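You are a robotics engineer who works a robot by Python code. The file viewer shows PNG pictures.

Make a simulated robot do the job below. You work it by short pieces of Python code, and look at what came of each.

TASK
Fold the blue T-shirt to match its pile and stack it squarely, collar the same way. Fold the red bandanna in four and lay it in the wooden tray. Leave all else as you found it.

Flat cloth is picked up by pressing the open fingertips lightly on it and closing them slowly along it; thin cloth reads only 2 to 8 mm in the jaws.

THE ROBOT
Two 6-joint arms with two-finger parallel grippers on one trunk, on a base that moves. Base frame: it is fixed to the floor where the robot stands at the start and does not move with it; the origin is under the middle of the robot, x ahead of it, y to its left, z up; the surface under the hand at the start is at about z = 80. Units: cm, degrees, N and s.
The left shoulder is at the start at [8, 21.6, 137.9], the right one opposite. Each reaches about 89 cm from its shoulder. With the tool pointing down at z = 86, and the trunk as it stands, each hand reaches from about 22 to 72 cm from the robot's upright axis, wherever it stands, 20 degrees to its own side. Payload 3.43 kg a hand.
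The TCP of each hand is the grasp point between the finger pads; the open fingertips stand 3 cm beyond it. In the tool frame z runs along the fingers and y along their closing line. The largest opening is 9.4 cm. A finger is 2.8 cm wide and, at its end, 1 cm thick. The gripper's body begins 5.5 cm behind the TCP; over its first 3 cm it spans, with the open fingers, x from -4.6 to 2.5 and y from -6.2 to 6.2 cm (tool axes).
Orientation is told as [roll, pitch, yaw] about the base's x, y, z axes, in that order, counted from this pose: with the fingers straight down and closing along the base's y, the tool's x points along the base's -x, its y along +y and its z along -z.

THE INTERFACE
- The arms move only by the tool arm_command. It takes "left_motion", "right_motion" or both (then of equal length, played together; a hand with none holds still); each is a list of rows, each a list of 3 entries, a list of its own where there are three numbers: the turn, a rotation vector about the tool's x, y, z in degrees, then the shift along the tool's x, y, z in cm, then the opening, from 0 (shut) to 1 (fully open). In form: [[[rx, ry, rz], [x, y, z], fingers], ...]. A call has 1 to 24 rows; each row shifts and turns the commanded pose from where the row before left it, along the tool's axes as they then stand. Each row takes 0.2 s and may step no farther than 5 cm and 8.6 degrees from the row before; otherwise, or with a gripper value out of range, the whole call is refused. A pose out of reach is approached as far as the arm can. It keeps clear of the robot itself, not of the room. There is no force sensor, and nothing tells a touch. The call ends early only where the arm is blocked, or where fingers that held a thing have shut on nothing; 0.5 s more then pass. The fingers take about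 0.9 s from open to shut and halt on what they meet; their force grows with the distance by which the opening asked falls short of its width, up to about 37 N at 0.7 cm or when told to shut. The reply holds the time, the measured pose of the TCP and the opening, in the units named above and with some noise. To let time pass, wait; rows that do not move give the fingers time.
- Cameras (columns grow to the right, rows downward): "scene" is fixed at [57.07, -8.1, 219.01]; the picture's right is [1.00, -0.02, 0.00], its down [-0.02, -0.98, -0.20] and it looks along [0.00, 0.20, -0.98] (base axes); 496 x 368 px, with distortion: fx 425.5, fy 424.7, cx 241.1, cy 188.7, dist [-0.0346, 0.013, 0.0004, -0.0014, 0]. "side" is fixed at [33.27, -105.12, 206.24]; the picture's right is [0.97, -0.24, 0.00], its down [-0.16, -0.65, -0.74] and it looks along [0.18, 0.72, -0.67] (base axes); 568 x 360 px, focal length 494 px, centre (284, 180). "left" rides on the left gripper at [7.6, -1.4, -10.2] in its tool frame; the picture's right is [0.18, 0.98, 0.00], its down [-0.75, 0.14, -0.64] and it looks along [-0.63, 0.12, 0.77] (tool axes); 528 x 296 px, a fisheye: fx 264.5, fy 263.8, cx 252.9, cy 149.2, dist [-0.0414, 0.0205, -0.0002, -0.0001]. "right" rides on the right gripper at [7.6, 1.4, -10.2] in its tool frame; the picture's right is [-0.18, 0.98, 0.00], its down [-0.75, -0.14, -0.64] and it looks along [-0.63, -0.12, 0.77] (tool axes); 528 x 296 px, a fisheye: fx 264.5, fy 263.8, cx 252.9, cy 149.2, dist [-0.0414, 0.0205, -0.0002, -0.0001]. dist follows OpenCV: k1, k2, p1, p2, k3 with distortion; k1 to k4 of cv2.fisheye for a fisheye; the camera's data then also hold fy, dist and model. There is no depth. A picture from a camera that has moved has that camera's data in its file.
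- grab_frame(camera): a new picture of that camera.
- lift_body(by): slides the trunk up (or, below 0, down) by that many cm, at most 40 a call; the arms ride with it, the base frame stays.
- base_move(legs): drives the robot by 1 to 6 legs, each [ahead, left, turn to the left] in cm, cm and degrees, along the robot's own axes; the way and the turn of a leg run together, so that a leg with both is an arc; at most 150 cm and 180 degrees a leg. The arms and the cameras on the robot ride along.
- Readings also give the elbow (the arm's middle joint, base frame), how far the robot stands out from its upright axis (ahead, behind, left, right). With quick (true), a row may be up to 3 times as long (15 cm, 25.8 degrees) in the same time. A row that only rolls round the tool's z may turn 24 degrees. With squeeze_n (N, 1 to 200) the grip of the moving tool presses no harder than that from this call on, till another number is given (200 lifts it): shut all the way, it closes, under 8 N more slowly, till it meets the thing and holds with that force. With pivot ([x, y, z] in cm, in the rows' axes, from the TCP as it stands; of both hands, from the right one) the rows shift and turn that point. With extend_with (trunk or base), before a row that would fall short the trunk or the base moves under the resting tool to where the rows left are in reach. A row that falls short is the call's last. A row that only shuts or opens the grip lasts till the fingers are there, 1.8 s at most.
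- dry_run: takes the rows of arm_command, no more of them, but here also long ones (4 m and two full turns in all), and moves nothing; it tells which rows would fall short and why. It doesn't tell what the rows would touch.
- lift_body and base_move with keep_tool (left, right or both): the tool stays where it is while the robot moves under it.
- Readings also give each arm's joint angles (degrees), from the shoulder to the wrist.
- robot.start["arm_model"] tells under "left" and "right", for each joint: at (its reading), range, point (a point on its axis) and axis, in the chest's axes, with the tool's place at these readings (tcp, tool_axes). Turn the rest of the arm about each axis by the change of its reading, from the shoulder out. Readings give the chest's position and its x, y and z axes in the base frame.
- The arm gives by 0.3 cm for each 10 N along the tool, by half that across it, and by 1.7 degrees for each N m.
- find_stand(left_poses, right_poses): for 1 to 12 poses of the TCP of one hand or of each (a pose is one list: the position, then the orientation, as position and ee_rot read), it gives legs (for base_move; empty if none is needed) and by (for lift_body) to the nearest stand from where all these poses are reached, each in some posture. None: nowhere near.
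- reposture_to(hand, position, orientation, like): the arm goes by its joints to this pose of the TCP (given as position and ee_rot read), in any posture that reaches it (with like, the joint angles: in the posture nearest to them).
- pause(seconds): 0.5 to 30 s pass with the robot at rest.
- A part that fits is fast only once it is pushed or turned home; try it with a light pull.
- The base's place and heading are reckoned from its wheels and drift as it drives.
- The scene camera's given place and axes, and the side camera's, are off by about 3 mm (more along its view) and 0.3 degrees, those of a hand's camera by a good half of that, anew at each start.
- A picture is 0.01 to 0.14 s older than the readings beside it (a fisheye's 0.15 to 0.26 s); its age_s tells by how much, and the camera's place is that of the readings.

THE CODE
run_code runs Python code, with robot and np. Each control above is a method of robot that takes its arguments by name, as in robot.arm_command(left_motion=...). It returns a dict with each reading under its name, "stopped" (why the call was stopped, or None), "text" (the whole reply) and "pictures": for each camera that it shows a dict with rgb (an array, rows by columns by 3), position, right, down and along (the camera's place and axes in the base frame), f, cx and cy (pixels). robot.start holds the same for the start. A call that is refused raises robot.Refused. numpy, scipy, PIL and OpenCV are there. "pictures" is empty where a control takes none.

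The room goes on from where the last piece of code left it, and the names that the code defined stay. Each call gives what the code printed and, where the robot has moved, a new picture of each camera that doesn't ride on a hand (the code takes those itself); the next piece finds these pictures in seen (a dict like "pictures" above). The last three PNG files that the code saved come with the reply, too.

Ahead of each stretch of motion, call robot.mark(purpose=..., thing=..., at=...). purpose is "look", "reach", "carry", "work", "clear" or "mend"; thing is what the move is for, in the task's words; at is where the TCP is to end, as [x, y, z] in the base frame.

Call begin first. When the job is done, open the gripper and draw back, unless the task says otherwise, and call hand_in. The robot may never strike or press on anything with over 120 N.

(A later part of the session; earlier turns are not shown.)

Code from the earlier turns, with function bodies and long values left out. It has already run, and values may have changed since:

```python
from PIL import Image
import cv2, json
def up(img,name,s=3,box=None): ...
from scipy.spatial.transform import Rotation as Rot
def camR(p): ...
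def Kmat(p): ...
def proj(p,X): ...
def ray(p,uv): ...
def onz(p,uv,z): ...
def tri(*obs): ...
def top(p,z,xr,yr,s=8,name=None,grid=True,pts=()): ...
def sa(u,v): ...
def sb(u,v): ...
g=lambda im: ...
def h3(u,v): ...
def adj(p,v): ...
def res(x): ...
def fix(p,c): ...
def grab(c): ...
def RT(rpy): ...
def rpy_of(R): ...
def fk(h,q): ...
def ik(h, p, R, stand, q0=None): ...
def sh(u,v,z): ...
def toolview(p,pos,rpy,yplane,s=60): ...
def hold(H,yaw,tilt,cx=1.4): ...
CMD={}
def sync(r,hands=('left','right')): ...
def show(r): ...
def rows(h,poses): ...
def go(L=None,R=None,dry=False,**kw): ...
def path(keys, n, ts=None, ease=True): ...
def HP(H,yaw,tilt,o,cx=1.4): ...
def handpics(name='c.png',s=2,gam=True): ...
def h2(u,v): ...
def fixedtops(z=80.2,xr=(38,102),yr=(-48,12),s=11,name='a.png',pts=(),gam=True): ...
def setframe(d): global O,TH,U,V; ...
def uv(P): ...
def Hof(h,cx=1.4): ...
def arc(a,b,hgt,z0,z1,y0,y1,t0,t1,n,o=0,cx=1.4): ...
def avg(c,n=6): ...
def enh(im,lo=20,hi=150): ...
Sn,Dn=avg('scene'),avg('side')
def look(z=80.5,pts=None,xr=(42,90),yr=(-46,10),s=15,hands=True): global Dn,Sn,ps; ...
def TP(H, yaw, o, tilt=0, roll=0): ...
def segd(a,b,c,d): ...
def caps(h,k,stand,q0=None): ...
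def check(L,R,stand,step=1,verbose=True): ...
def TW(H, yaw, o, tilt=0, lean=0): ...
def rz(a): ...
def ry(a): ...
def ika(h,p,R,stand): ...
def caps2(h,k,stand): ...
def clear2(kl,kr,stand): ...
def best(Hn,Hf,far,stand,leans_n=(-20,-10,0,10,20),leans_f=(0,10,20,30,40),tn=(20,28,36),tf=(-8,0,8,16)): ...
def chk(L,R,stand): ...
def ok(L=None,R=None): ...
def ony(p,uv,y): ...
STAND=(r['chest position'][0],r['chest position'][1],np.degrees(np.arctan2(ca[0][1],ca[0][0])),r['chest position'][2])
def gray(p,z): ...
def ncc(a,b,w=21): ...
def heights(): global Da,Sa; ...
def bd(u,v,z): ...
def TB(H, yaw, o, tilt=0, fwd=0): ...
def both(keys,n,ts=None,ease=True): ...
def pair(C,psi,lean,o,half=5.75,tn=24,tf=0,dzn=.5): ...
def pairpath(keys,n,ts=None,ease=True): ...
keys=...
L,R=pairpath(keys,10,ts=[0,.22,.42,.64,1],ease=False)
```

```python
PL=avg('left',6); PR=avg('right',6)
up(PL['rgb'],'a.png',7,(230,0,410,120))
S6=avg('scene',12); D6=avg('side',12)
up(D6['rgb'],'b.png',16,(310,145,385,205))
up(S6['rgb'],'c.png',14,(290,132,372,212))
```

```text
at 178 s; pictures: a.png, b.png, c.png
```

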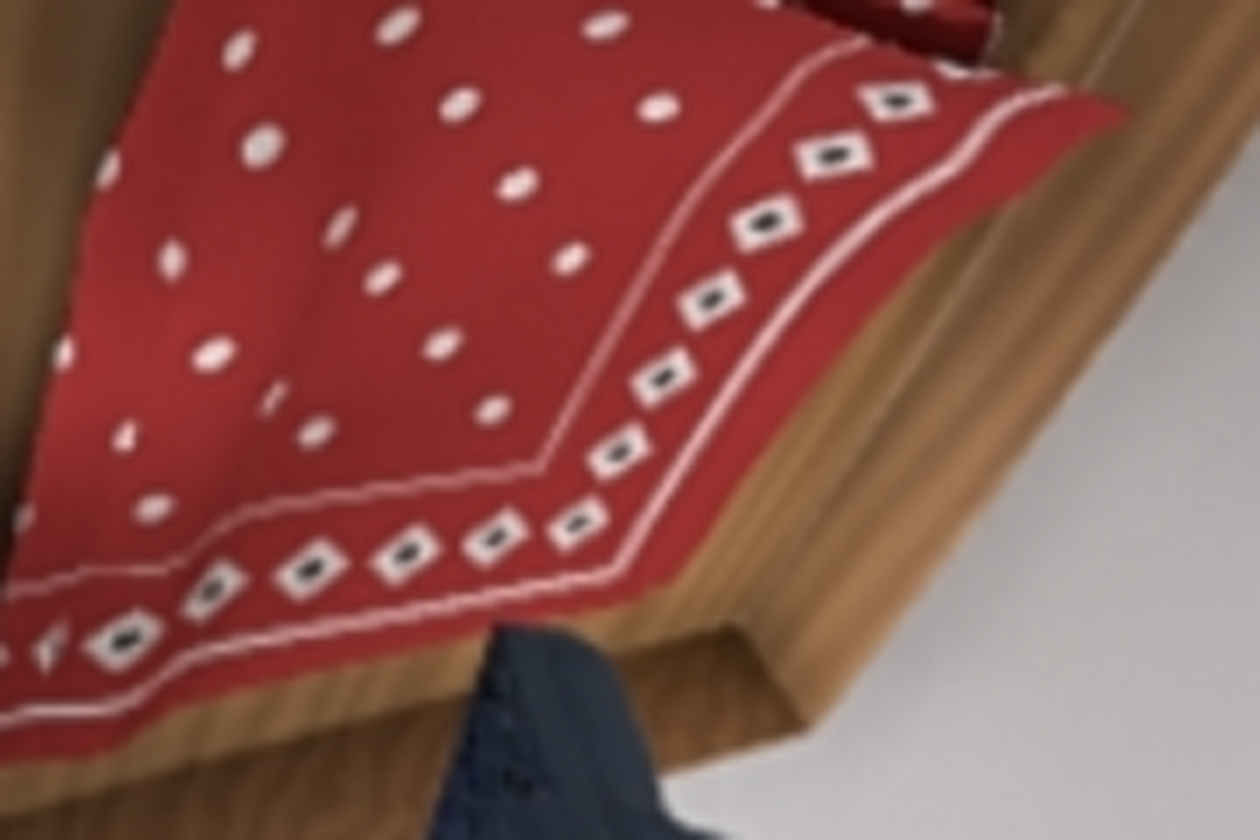

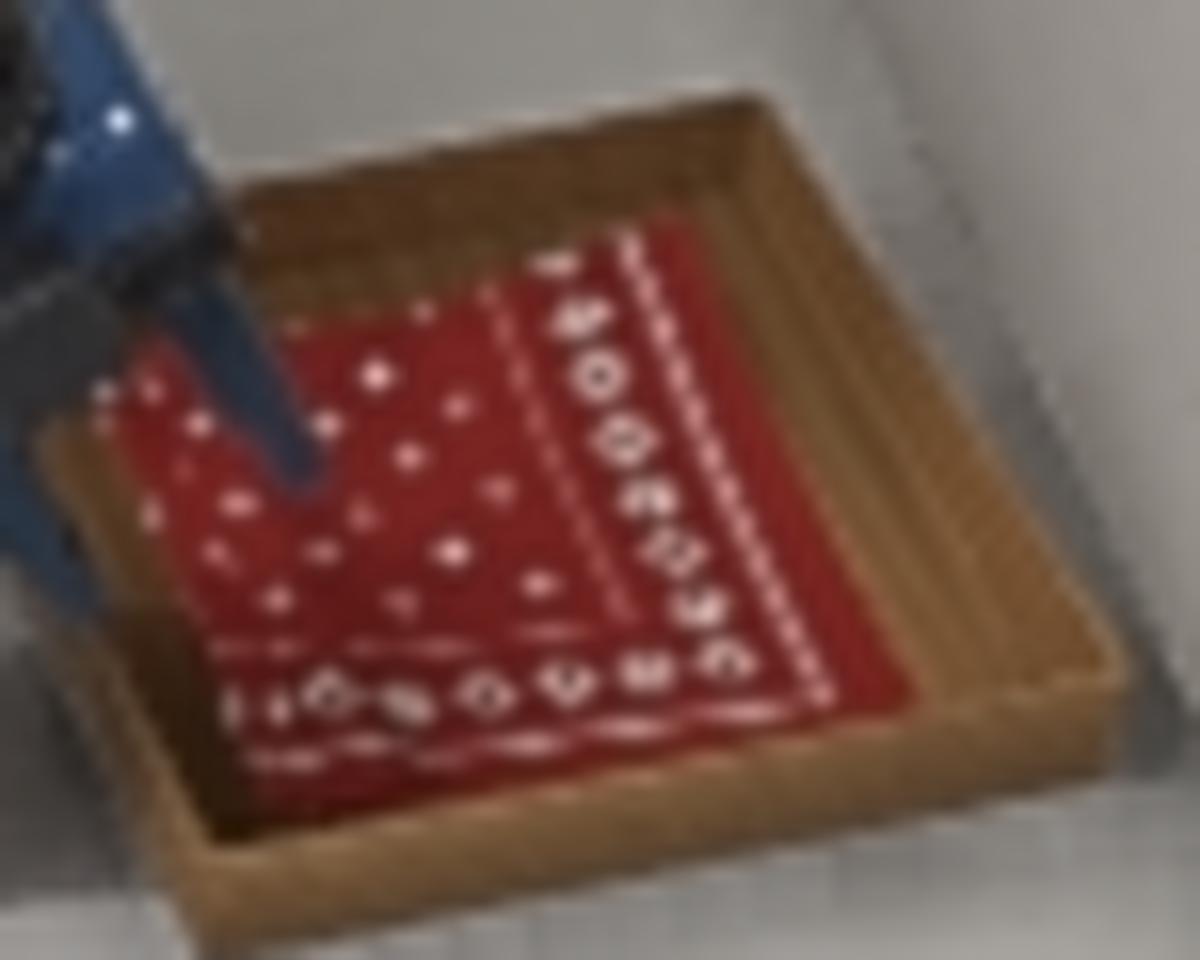

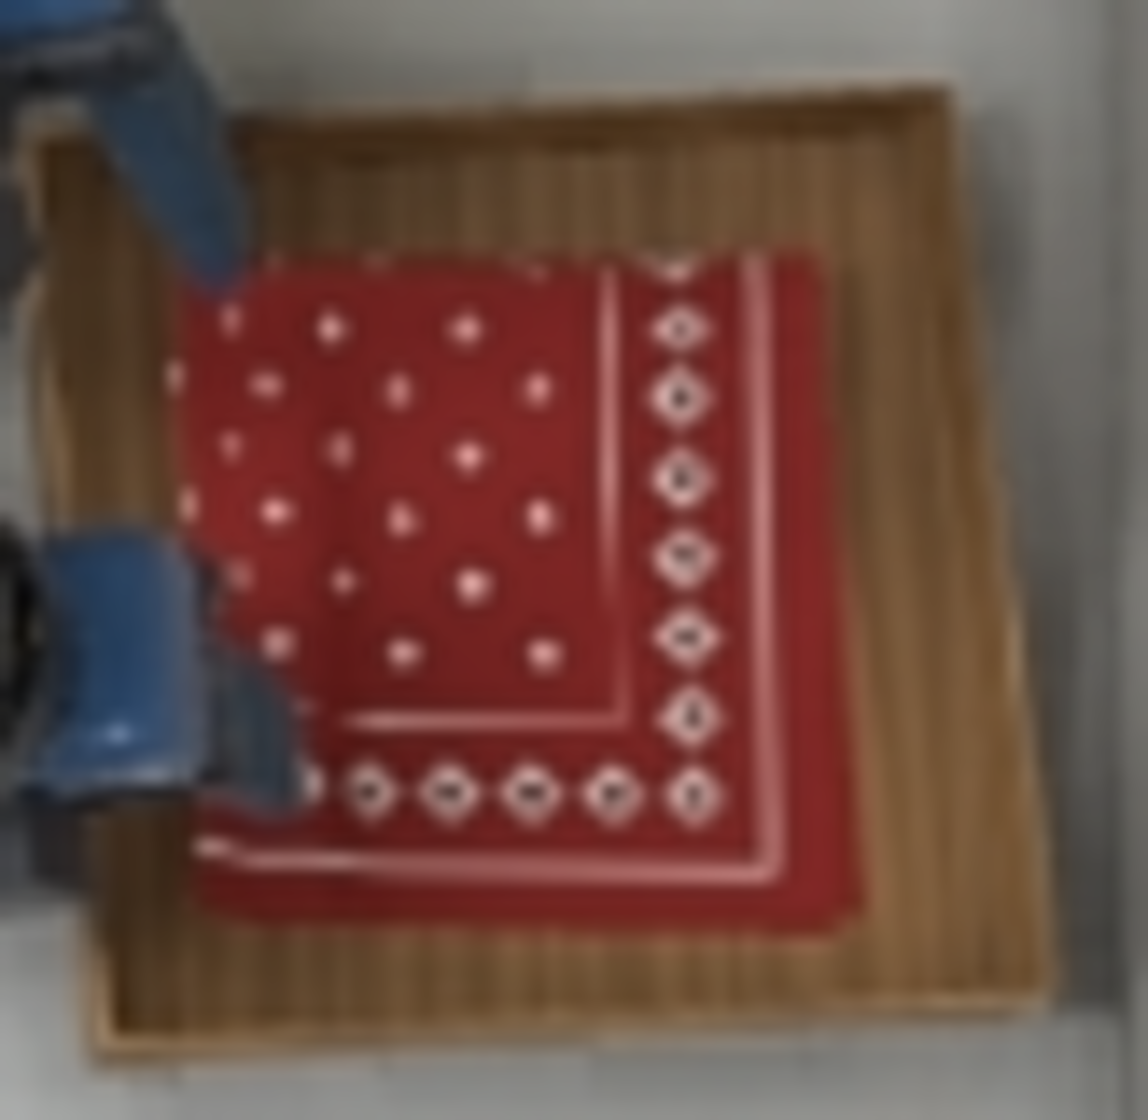

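```python
def px(uv,s,o): return np.array([o[0]+(uv[0]+.5)/s-.5,o[1]+(uv[1]+.5)/s-.5])
obs=[((1125,112),(822,250),(685,210)),((897,100),(680,328),(580,315)),((833,155),(680,397),(600,375)),((766,222),(681,478),(624,440)),((711,298),(685,556),(648,498)),((662,377),(688,637),(673,552)),((618,452),(690,716),(700,607)),((577,524),(694,795),(725,660)),
((495,538),(610,795),(645,672)),((408,552),(530,793),(566,683)),((312,568),(450,791),(486,693)),((212,590),(370,791),(405,703)),
((603,25),(466,328),(377,373)),((658,107),(538,388),(457,405)),((460,104),(398,390),(327,422)),((397,24),(331,328),None),((263,146),(274,511),(237,503)),((213,353),(277,642),(275,598)),((238,48),(266,385),(200,422))]
for l,s,d in obs:
    o=[(PL,px(l,7,(230,0))),(S6,px(s,14,(290,132)))]
    a=tri(*o)
    b=tri(o[1],(D6,px(d,16,(310,145))))[0] if d else None
    print(a,b)
```

```text
(array([94.05, 33.36, 83.16]), [array([-2.1,  0.6]), array([ 0.4, -0.6])]) [93.85 33.1  83.31]
(array([90.99, 31.96, 81.58]), [array([-2.9,  0.8]), array([ 0.6, -0.7])]) [90.75 31.64 81.77]
(array([91.02, 30.38, 81.04]), [array([-2.8,  0.8]), array([ 0.7, -0.7])]) [90.79 30.1  81.13]
(array([91.05, 28.48, 80.52]), [array([-2.7,  0.7]), array([ 0.7, -0.6])]) [90.8  28.22 80.65]
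(array([91.06, 26.56, 80.32]), [array([-2.3,  0.6]), array([ 0.6, -0.5])]) [90.81 26.35 80.39]
(array([91.03, 24.56, 80.26]), [array([-2.2,  0.6]), array([ 0.7, -0.5])]) [90.74 24.34 80.43]
(array([90.96, 22.61, 80.26]), [array([-2.2,  0.5]), array([ 0.7, -0.5])]) [90.7  22.4  80.39]
(array([90.92, 20.64, 80.3 ]), [array([-2. ,  0.5]), array([ 0.7, -0.4])]) [90.65 20.46 80.45]
(array([88.93, 20.68, 80.33]), [array([-2.3,  0.5]), array([ 0.8, -0.5])]) [88.65 20.47 80.49]
(array([87.02, 20.73, 80.34]), [array([-2.3,  0.5]), array([ 0.8, -0.4])]) [86.74 20.55 80.49]
(array([85.08, 20.78, 80.34]), [array([-2.1,  0.5]), array([ 0.7, -0.3])]) [84.81 20.62 80.54]
(array([83.14, 20.77, 80.39]), [array([-2. ,  0.5]), array([ 0.7, -0.3])]) [82.86 20.63 80.65]
(array([86.03, 32.27, 80.47]), [array([-2.7,  0.7]), array([ 0.6, -0.5])]) [85.82 32.06 80.57]
(array([87.73, 30.78, 80.42]), [array([-2.7,  0.7]), array([ 0.6, -0.5])]) [87.44 30.57 80.47]
(array([84.35, 30.77, 80.3 ]), [array([-2.8,  0.7]), array([ 0.7, -0.4])]) [84.06 30.5  80.68]
(array([82.76, 32.28, 80.5 ]), [array([-2.8,  0.7]), array([ 0.6, -0.4])]) None
(array([82.13, 28.57, 78.46]), [array([-9.3,  2.3]), array([ 2.4, -1.3])]) [80.77 27.31 81.52]
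(array([81.94, 25.06, 79.1 ]), [array([-8.5,  2. ]), array([ 2.5, -1.2])]) [80.73 24.14 81.28]
(array([81.34, 31.17, 79.37]), [array([-3.1,  0.7]), array([ 0.7, -0.4])]) [80.78 30.46 81.39]
at 178 s; pictures: none, as the robot has not moved
```

```python
Rl=CMD['left'][1]; Rr=CMD['right'][1]
cs=[a*1.4*Rl[:,0]+b*1.0*Rl[:,1] for a in(-1,1) for b in(-1,1)]
low=min(cs,key=lambda v:v[2]); print(np.round(cs,2),low)
def LP(c,o): return (np.array(c,float)-low-Rl@[0,0,3.],Rl,o)   # c: lowest fingertip corner
kl=[CMD['left'],LP([85,32.9,87.6],1.8),LP([91.6,32.6,85.2],0),LP([92.5,32.8,83.0],0),LP([92.6,33.4,81.6],0),LP([92.6,33.7,80.9],0)]
L=path(kl,14,[0,.27,.52,.68,.84,1],True)
Rr2=Rot.from_euler('z',20,degrees=True).as_matrix()@Rr
kr=[CMD['right'],(np.array([73.5,16,98.]),Rr,6.5),(np.array([62,0,106.]),Rr2,9.4)]
R=path(kr,14,[0,.35,1],True)
for a in L: print(np.round(a[0]+a[1]@[0,0,3.]+low,2),round(float(a[2]),2))
print(chk(L,R,STAND)); print(ok(L,R))
```

```text
[[-1.1  -1.32  0.03]
 [ 0.66 -1.25  0.97]
 [-0.66  1.25 -0.97]
 [ 1.1   1.32 -0.03]] [-0.66425864  1.2543888  -0.97224956]
[77.1  32.94 88.49] 4.08
[79.15 32.93 88.36] 3.54
[81.49 32.92 88.12] 2.88
[83.98 32.91 87.77] 2.13
[86.58 32.86 87.28] 1.44
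[89.37 32.72 86.46] 0.8
[91.37 32.61 85.43] 0.14
[92.15 32.65 84.22] 0.0
[92.5 32.8 83. ] 0.0
[92.57 33.1  82.18] 0.0
[92.6  33.4  81.61] 0.0
[92.6  33.55 81.25] 0.0
[92.6  33.65 81.02] 0.0
[92.6 33.7 80.9] 0.0
clear [2.9, 4.3, 6.4, 8.7, 11.4, 14.2, 17.0, 20.1, 23.4, 26.8, 29.6, 29.8, 29.9, 29.9] pen 18.2 low 5.8 ('body', 'cam')
None
left hand would fall short: row 8, 9, 10, 12 (row 8: the arm is stretched; short by 1.4 cm and 0.0 degrees; the last pose is in reach with the trunk moved by -20.0 cm; with extend_with the robot looks for a place from which the rows are in reach)
right hand would fall short: row 13, 14 (row 13: joint 5 at its end (1 is at the shoulder); short by 1.6 cm and 1.0 degrees; the last pose is in reach with the trunk moved by 5.0 cm; with extend_with the robot looks for a place from which the rows are in reach) step 0.58
False
at 178 s; pictures: scene, side
```

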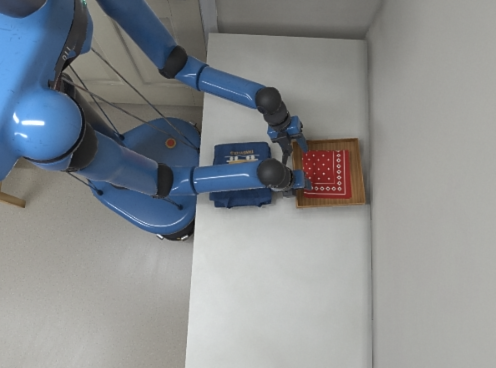

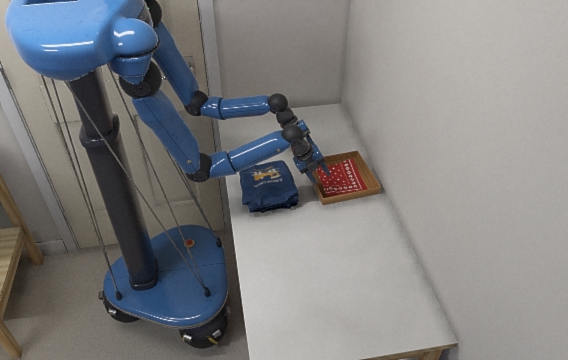

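```python
def RL(lean,tn=24,psi=-87.8): return pair([0,0,0],psi,lean,0,tn=tn)[0][1]
def lowc(Rm): return min([a*1.4*Rm[:,0]+b*1.0*Rm[:,1] for a in(-1,1) for b in(-1,1)],key=lambda v:v[2])
def LP(c,o,Rm): return (np.array(c,float)-lowc(Rm)-Rm@[0,0,3.],Rm,o)
def RR(lean,psi): return pair([0,0,0],psi,lean,0)[1][1]
kr=[CMD['right'],(np.array([74,16,98.]),RR(30,-90),6.5),(np.array([64,0,105.]),RR(32,-100),9.4)]
R=path(kr,14,[0,.35,1],True)
for lean,tn in((40,24),(45,24),(50,24),(55,24),(50,20)):
    Rm=RL(lean,tn)
    kl=[CMD['left'],LP([85,32.9,87.6],1.8,RL((28+lean)/2+2,tn)),LP([91.6,32.6,85.2],0,Rm),LP([92.5,32.8,83.0],0,Rm),LP([92.6,33.4,81.6],0,Rm),LP([92.6,33.7,80.9],0,Rm)]
    L=path(kl,14,[0,.27,.52,.68,.84,1],True)
    print(lean,tn); chk(L,R,STAND); print(ok(L,R))
```

```text
40 24
clear [2.9, 4.3, 6.1, 8.0, 10.3, 12.5, 15.2, 18.0, 20.8, 23.8, 26.7, 29.1, 29.3, 29.4] pen 5.8 low 4.0 ('body', 'cam')
left hand would fall short: row 10, 12 (row 10: the arm is stretched; short by 1.0 cm and 0.0 degrees; the last pose is in reach with the trunk moved by -15.0 cm; with extend_with the robot looks for a place from which the rows are in reach) step 0.56
False
45 24
clear [2.9, 4.2, 6.0, 7.9, 10.2, 12.3, 15.0, 18.0, 21.0, 23.9, 26.7, 28.9, 29.2, 29.3] pen 4.5 low 3.2 ('body', 'cam')
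left hand would fall short: row 11 (row 11: the arm is stretched; short by 0.6 cm and 0.0 degrees; the last pose is in reach with the trunk moved by -15.0 cm; with extend_with the robot looks for a place from which the rows are in reach) step 0.55
False
50 24
clear [2.9, 4.2, 6.0, 7.9, 10.1, 12.2, 15.1, 18.2, 21.3, 24.1, 26.9, 28.8, 29.0, 29.2] pen 3.9 low 2.4 ('body', 'cam')
left hand would fall short: row 12 (row 12: the arm is stretched; short by 0.4 cm and 0.0 degrees; the last pose is in reach with the trunk moved by -10.0 cm; with extend_with the robot looks for a place from which the rows are in reach) step 0.55
False
55 24
clear [2.9, 4.2, 6.0, 7.9, 10.1, 12.4, 15.4, 18.6, 21.7, 24.5, 27.3, 28.6, 28.9, 29.1] pen 3.9 low 1.5 ('body', 'cam')
left hand would fall short: row 11 (row 11: the arm is stretched; short by 0.3 cm and 0.0 degrees; the last pose is in reach with the trunk moved by -10.0 cm; with extend_with the robot looks for a place from which the rows are in reach) step 0.55
False
50 20
clear [2.8, 4.0, 5.4, 6.8, 8.5, 10.6, 13.5, 16.7, 19.7, 22.7, 25.5, 27.9, 28.5, 28.7] pen 4.0 low 2.5 ('body', 'cam')
left hand would fall short: row 12 (row 12: the arm is stretched; short by 0.5 cm and 0.0 degrees; the last pose is in reach with the trunk moved by -10.0 cm; with extend_with the robot looks for a place from which the rows are in reach) step 0.55
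False
at 178 s; pictures: scene, side
```

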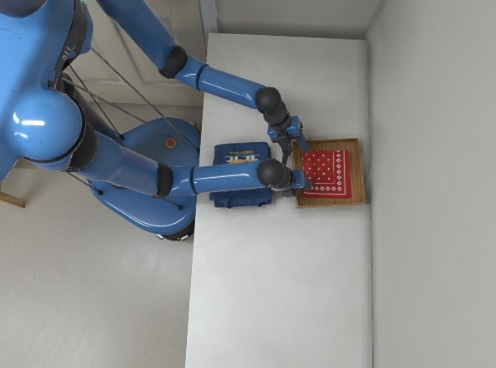

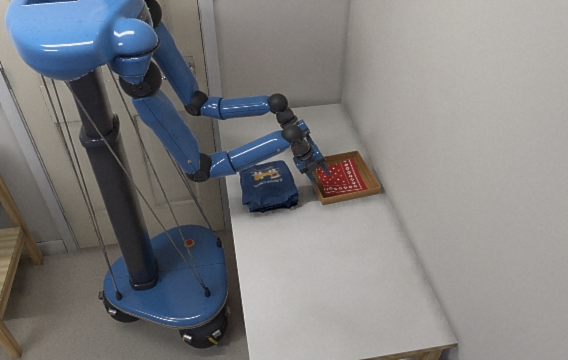

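```python
def RP(c,o,Rm):  # c: middle of the lowest fingertip edge
    lw=min([b*1.0*Rm[:,1] for b in(-1,1)],key=lambda v:v[2])
    return (np.array(c,float)-lw-Rm@[0,0,3.],Rm,o)
kl=[CMD['left'],(np.array([73,42,99.]),RL(28,20,-90),7),(np.array([64,58,105.]),RL(32,5,-90),9.4)]
L=path(kl,15,[0,.3,1],True)
for lean,psi in((36,-80),(40,-80),(44,-80),(48,-80)):
    Rm=RR(lean,psi)
    kr=[CMD['right'],RP([84.5,26.5,87.6],1.8,RR((28+lean)/2+2,-83)),RP([91.3,31.2,85.2],0,Rm),RP([92.2,31.8,83.0],0,Rm),RP([92.3,32.3,81.6],0,Rm),RP([92.3,32.6,80.9],0,Rm)]
    R=path(kr,15,[0,.3,.55,.70,.85,1],True)
    print(lean,psi); chk(L,R,STAND); print(ok(L,R))
```

```text
36 -80
clear [2.3, 2.9, 4.1, 5.9, 8.1, 10.6, 12.2, 14.0, 16.0, 17.8, 19.2, 20.4, 21.4, 22.0, 22.6] pen 2.3 low 4.6 ('body', 'cam')
every row is in reach step 0.66
True
40 -80
clear [2.3, 2.9, 4.1, 5.9, 8.0, 10.5, 12.4, 14.3, 16.3, 18.1, 19.6, 20.8, 21.8, 22.5, 23.0] pen 0.5 low 4.0 ('body', 'cam')
every row is in reach step 0.66
True
44 -80
clear [2.3, 2.9, 4.1, 5.9, 8.0, 10.5, 12.6, 14.5, 16.6, 18.4, 19.9, 21.1, 22.2, 23.0, 23.5] pen 0 low 3.4 ('body', 'cam')
every row is in reach step 0.65
True
48 -80
clear [2.3, 2.9, 4.1, 5.9, 8.1, 10.5, 12.8, 14.8, 16.9, 18.7, 20.2, 21.5, 22.5, 23.3, 23.9] pen 0 low 2.7 ('body', 'cam')
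every row is in reach step 0.64
True
at 178 s; pictures: scene, side
```

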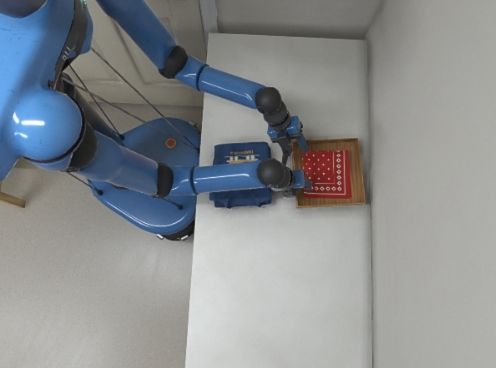

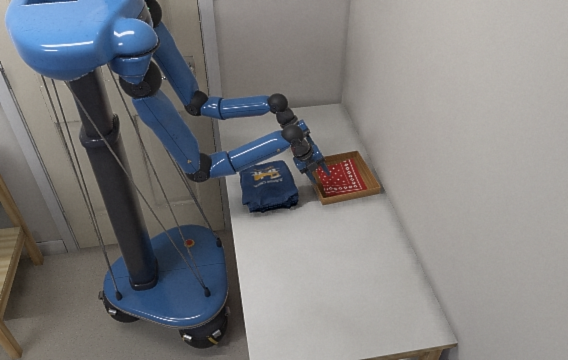

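```python
lean,psi=40,-80; Rm=RR(lean,psi)
kr=[CMD['right'],RP([84.5,26.7,87.6],1.8,RR(36,-83)),RP([91.3,31.5,85.2],0,Rm),RP([92.2,32.1,83.0],0,Rm),RP([92.3,32.6,81.6],0,Rm),RP([92.3,32.9,80.9],0,Rm)]
R=path(kr,15,[0,.3,.55,.70,.85,1],True)
pat=R[-1][0]
R=R+[R[-1],R[-1],RP([92.2,32.9,81.6],0,Rm),RP([91.6,32.7,83.4],0,Rm),RP([90.2,32.0,85.8],0,Rm),RP([88.5,31,88],0,Rm)]
L=path(kl,15,[0,.3,1],True); L=L+[L[-1]]*6
chk(L,R,STAND)
if ok(L,R):
    robot.mark(purpose="work",thing="red bandanna",at=[float(v) for v in pat])
    go(L,R)
    look(80.5,xr=(60,105),yr=(5,55),s=15)
    up(Dn['rgb'],'b.png',8,(270,110,400,220))
```

```text
clear [2.3, 2.8, 4.0, 5.8, 7.9, 10.3, 12.1, 14.0, 16.0, 17.8, 19.3, 20.6, 21.6, 22.3, 22.8, 22.8, 22.8, 23.0, 23.1, 23.3, 23.4] pen 0.7 low 4.0 ('body', 'cam')
every row is in reach step 0.66
t 183.0 stopped None base [15.87, 40.93, -3.0] chest z 136.99
  left [64.0, 57.84, 104.99] [32.0, -4.2, -92.6] open 9.32 err [ 0.   -0.16 -0.01] q [-2.4, 1.5, 0.0, 137.4, 2.2, -106.6, -84.8]
  right [87.42, 30.84, 90.87] [40.1, 0.0, -79.9] open 0.0 err [ 0.06  0.04 -0.07] q [-13.2, 28.4, 0.0, 67.8, -0.2, -56.1, 90.3]
at 183 s; pictures: scene, side, a.png, c.png, b.png
```

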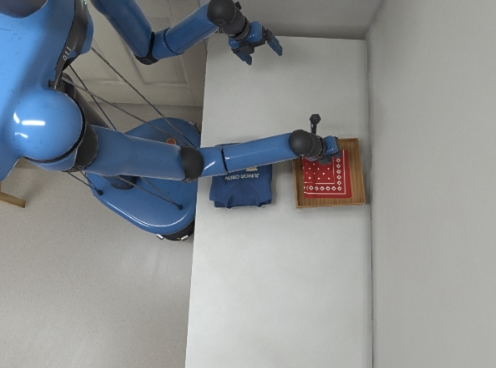

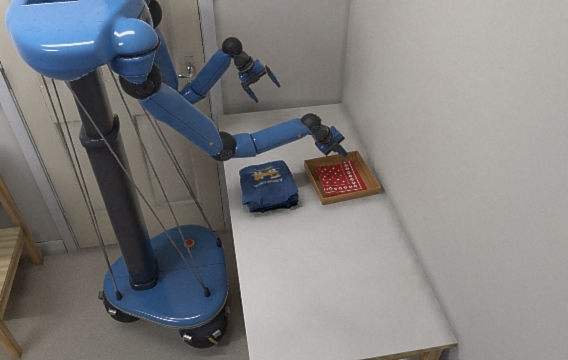

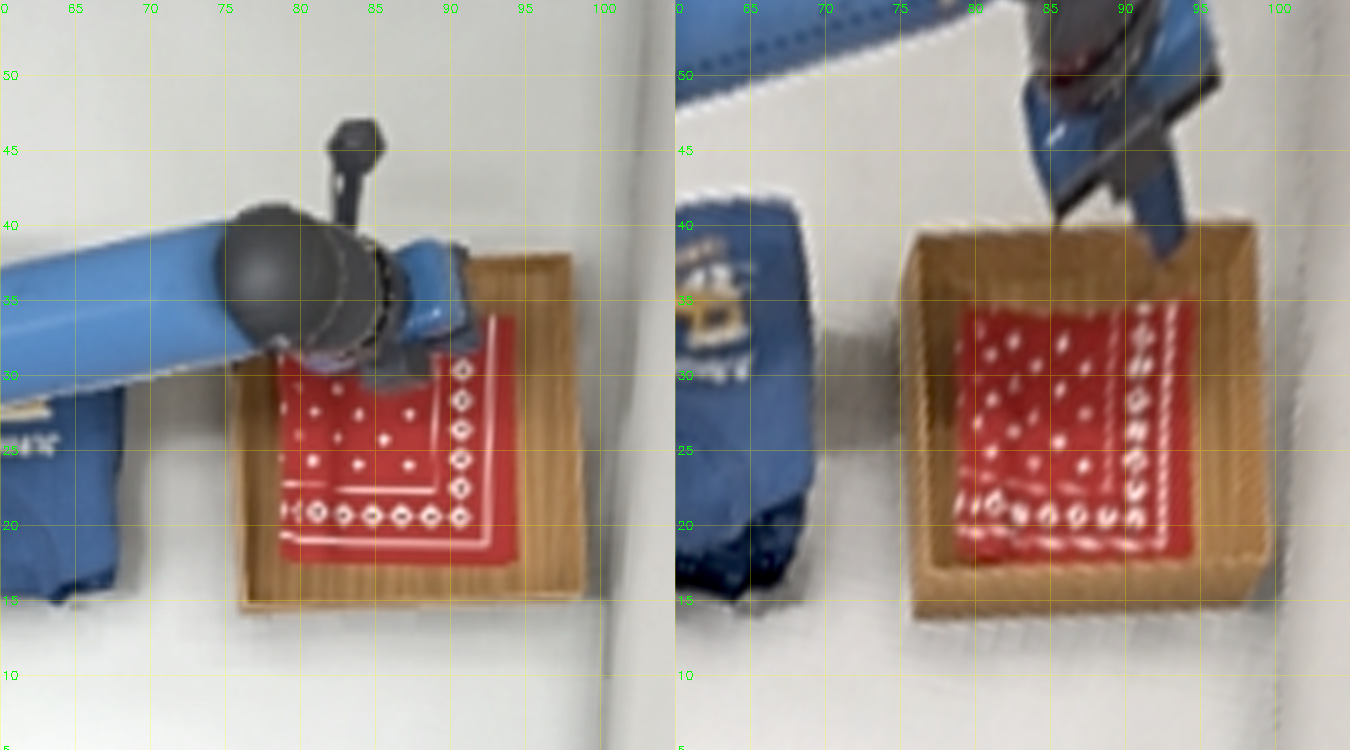

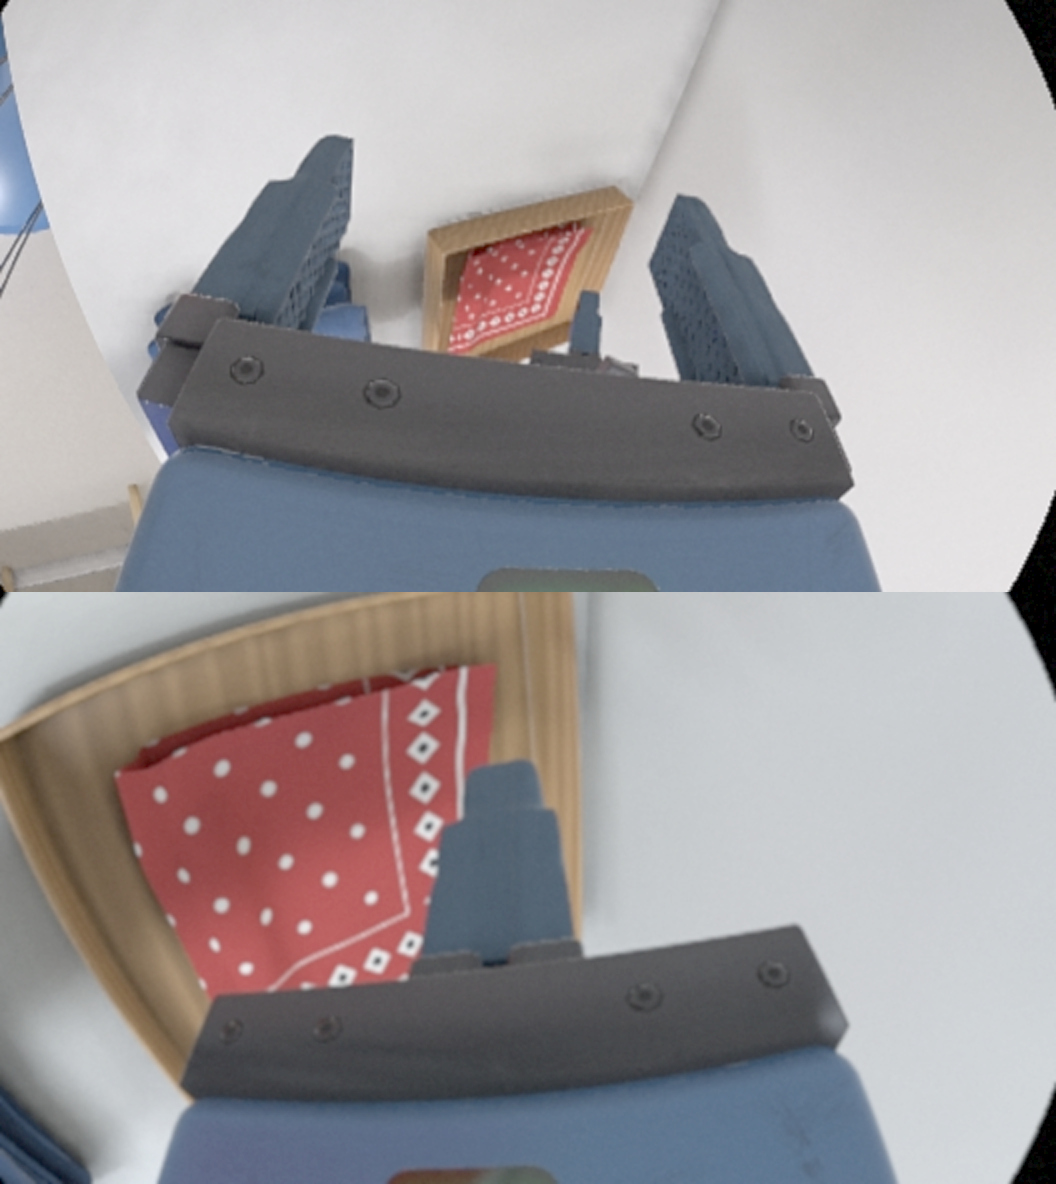

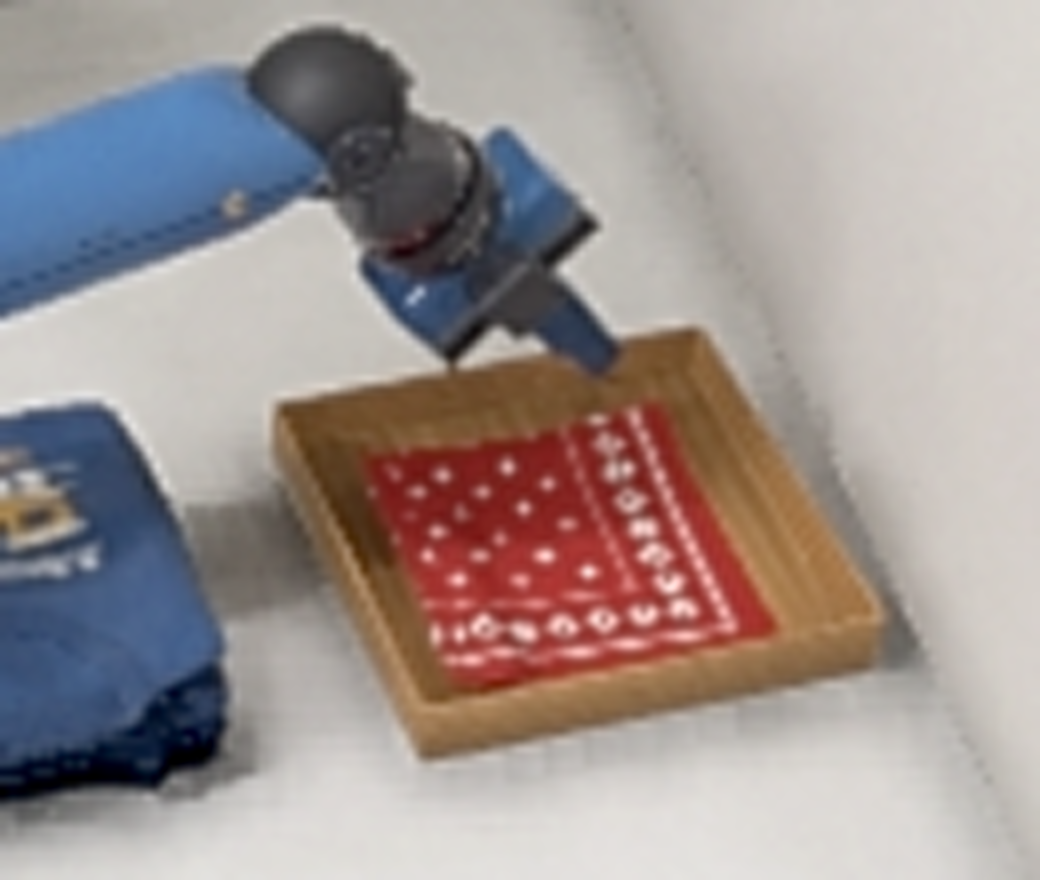

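```python
kr=[CMD['right'],(np.array([80,21,99.]),RR(37,-88),4.5),(np.array([64,-1,105.]),RR(33,-100),9.4)]
R=path(kr,12,[0,.36,1],True)
if ok(None,R):
    robot.mark(purpose="clear",thing="red bandanna",at=[float(v) for v in R[-1][0]])
    go(None,R)
    S6=avg('scene',10); D6=avg('side',10)
    look(82,xr=(40,105),yr=(5,50),s=12,hands=False)
    up(Dn['rgb'],'b.png',8,(225,135,395,225))
    up(Sn['rgb'],'c.png',8,(200,125,380,220))
```

```text
every row is in reach step 0.9
t 185.9 stopped None base [15.87, 40.93, -3.0] chest z 136.99
  left [63.97, 57.83, 105.03] [32.1, -4.2, -92.6] open 9.32 err [-0.03 -0.17  0.03] q [-2.3, 1.5, 0.0, 137.4, 2.2, -106.6, -84.9]
  right [64.03, -1.06, 104.95] [33.3, 0.0, -99.7] open 9.37 err [ 0.03 -0.06 -0.05] q [28.3, 10.7, 0.0, 124.7, 11.9, -103.8, 74.6]
at 186 s; pictures: scene, side, a.png, b.png, c.png
```

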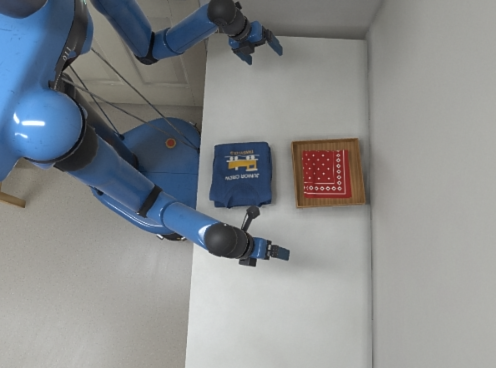

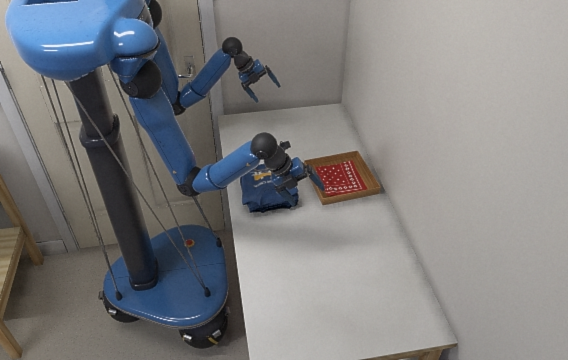

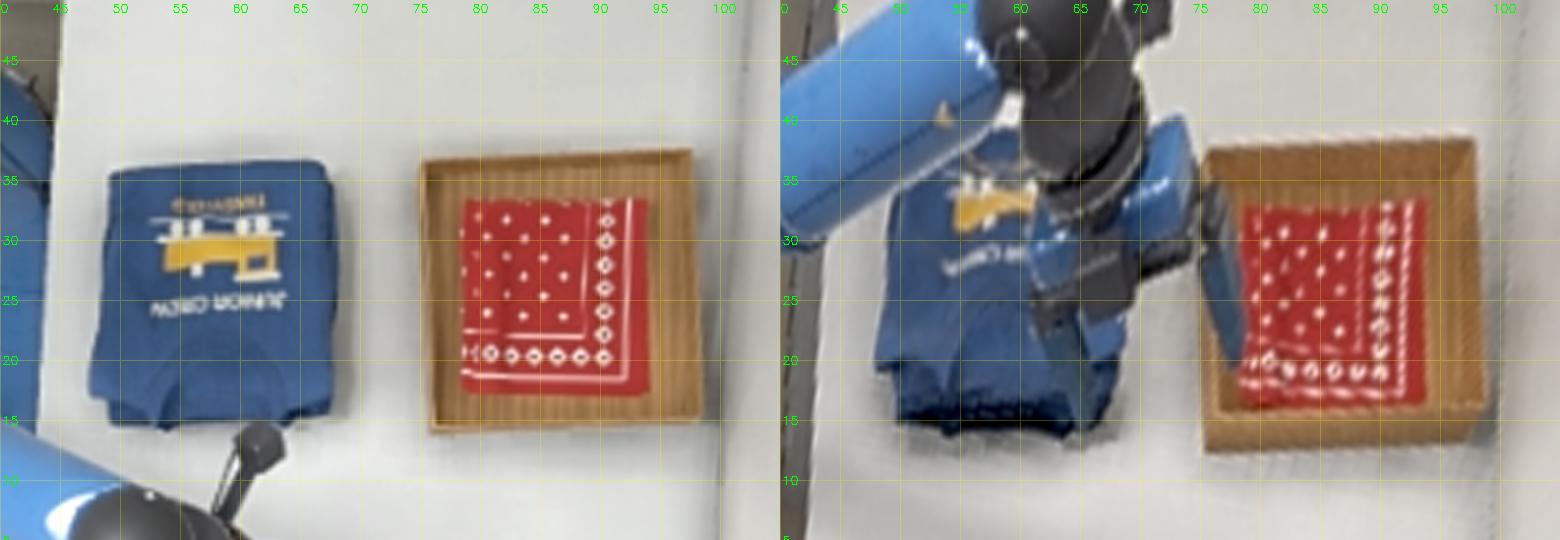

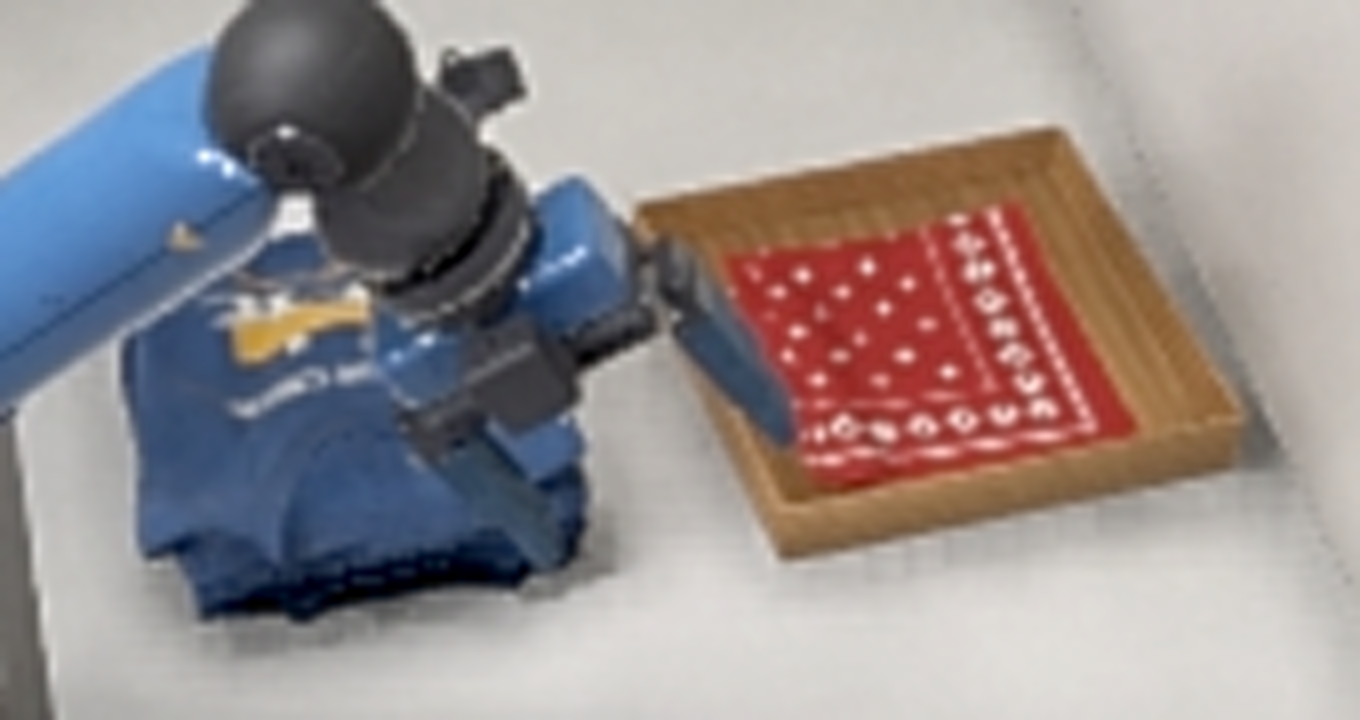

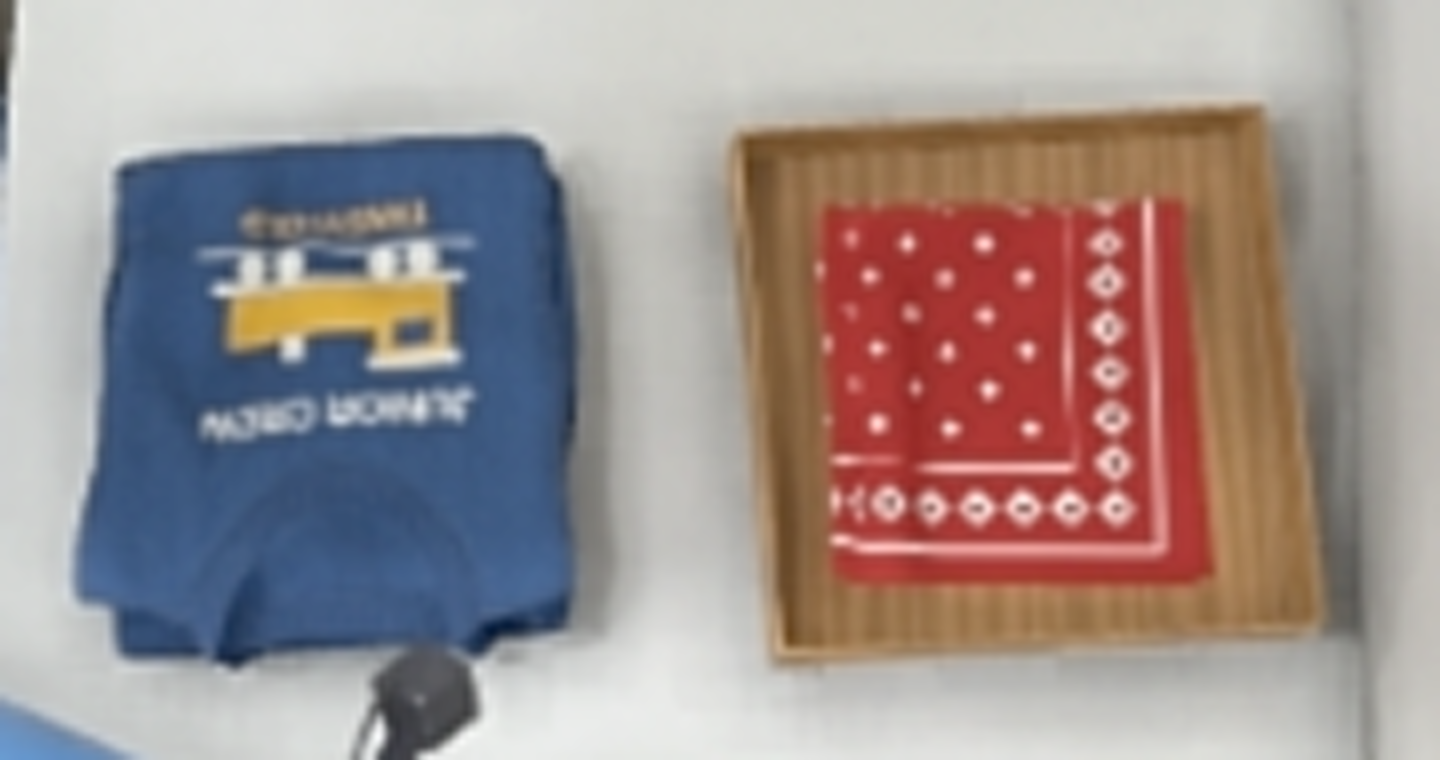

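```python
s0=robot.start['pictures']['scene']['rgb']; d0=robot.start['pictures']['side']['rgb']
Image.fromarray(np.hstack([cv2.resize(x[125:220,200:380],None,fx=4.5,fy=4.5,interpolation=cv2.INTER_CUBIC) for x in(s0,S6['rgb'])])).save('a.png')
Image.fromarray(np.hstack([cv2.resize(x,None,fx=1.4,fy=1.4,interpolation=cv2.INTER_CUBIC) for x in(d0,D6['rgb'])])).save('b.png')
```

```text
at 186 s; pictures: a.png, b.png
```

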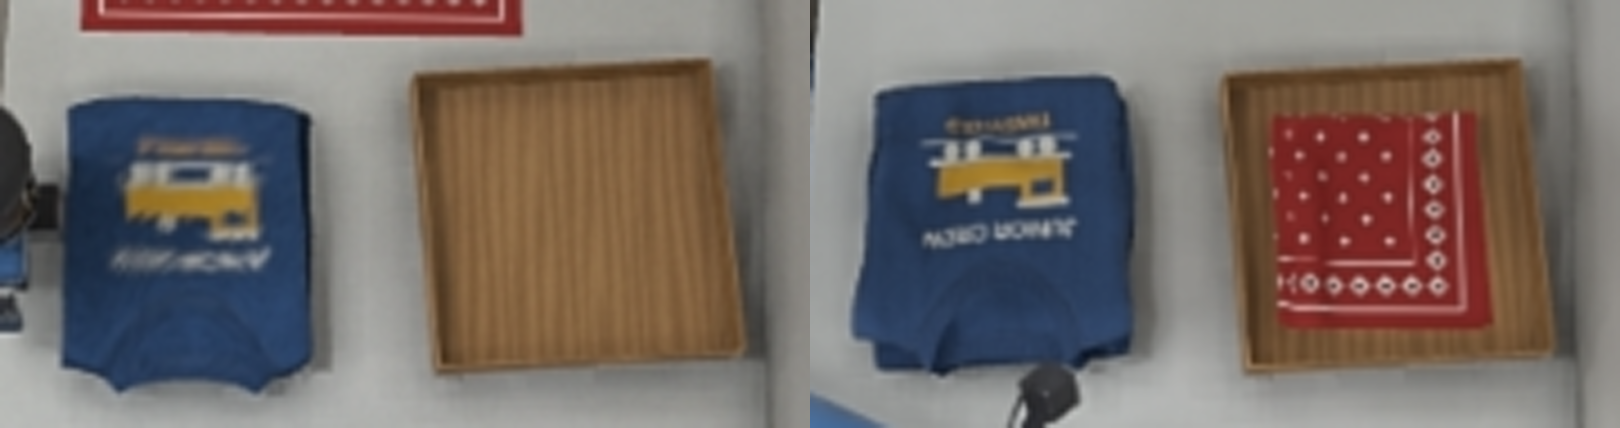

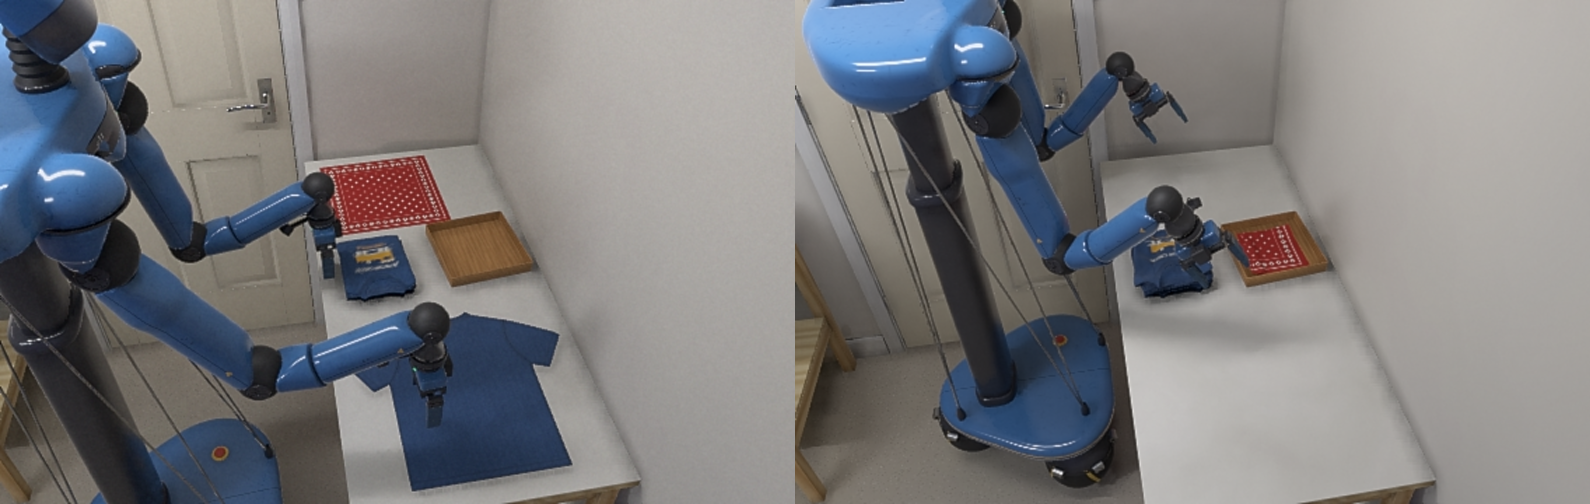

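Request:
hand_in()

```text
Handed in.
```

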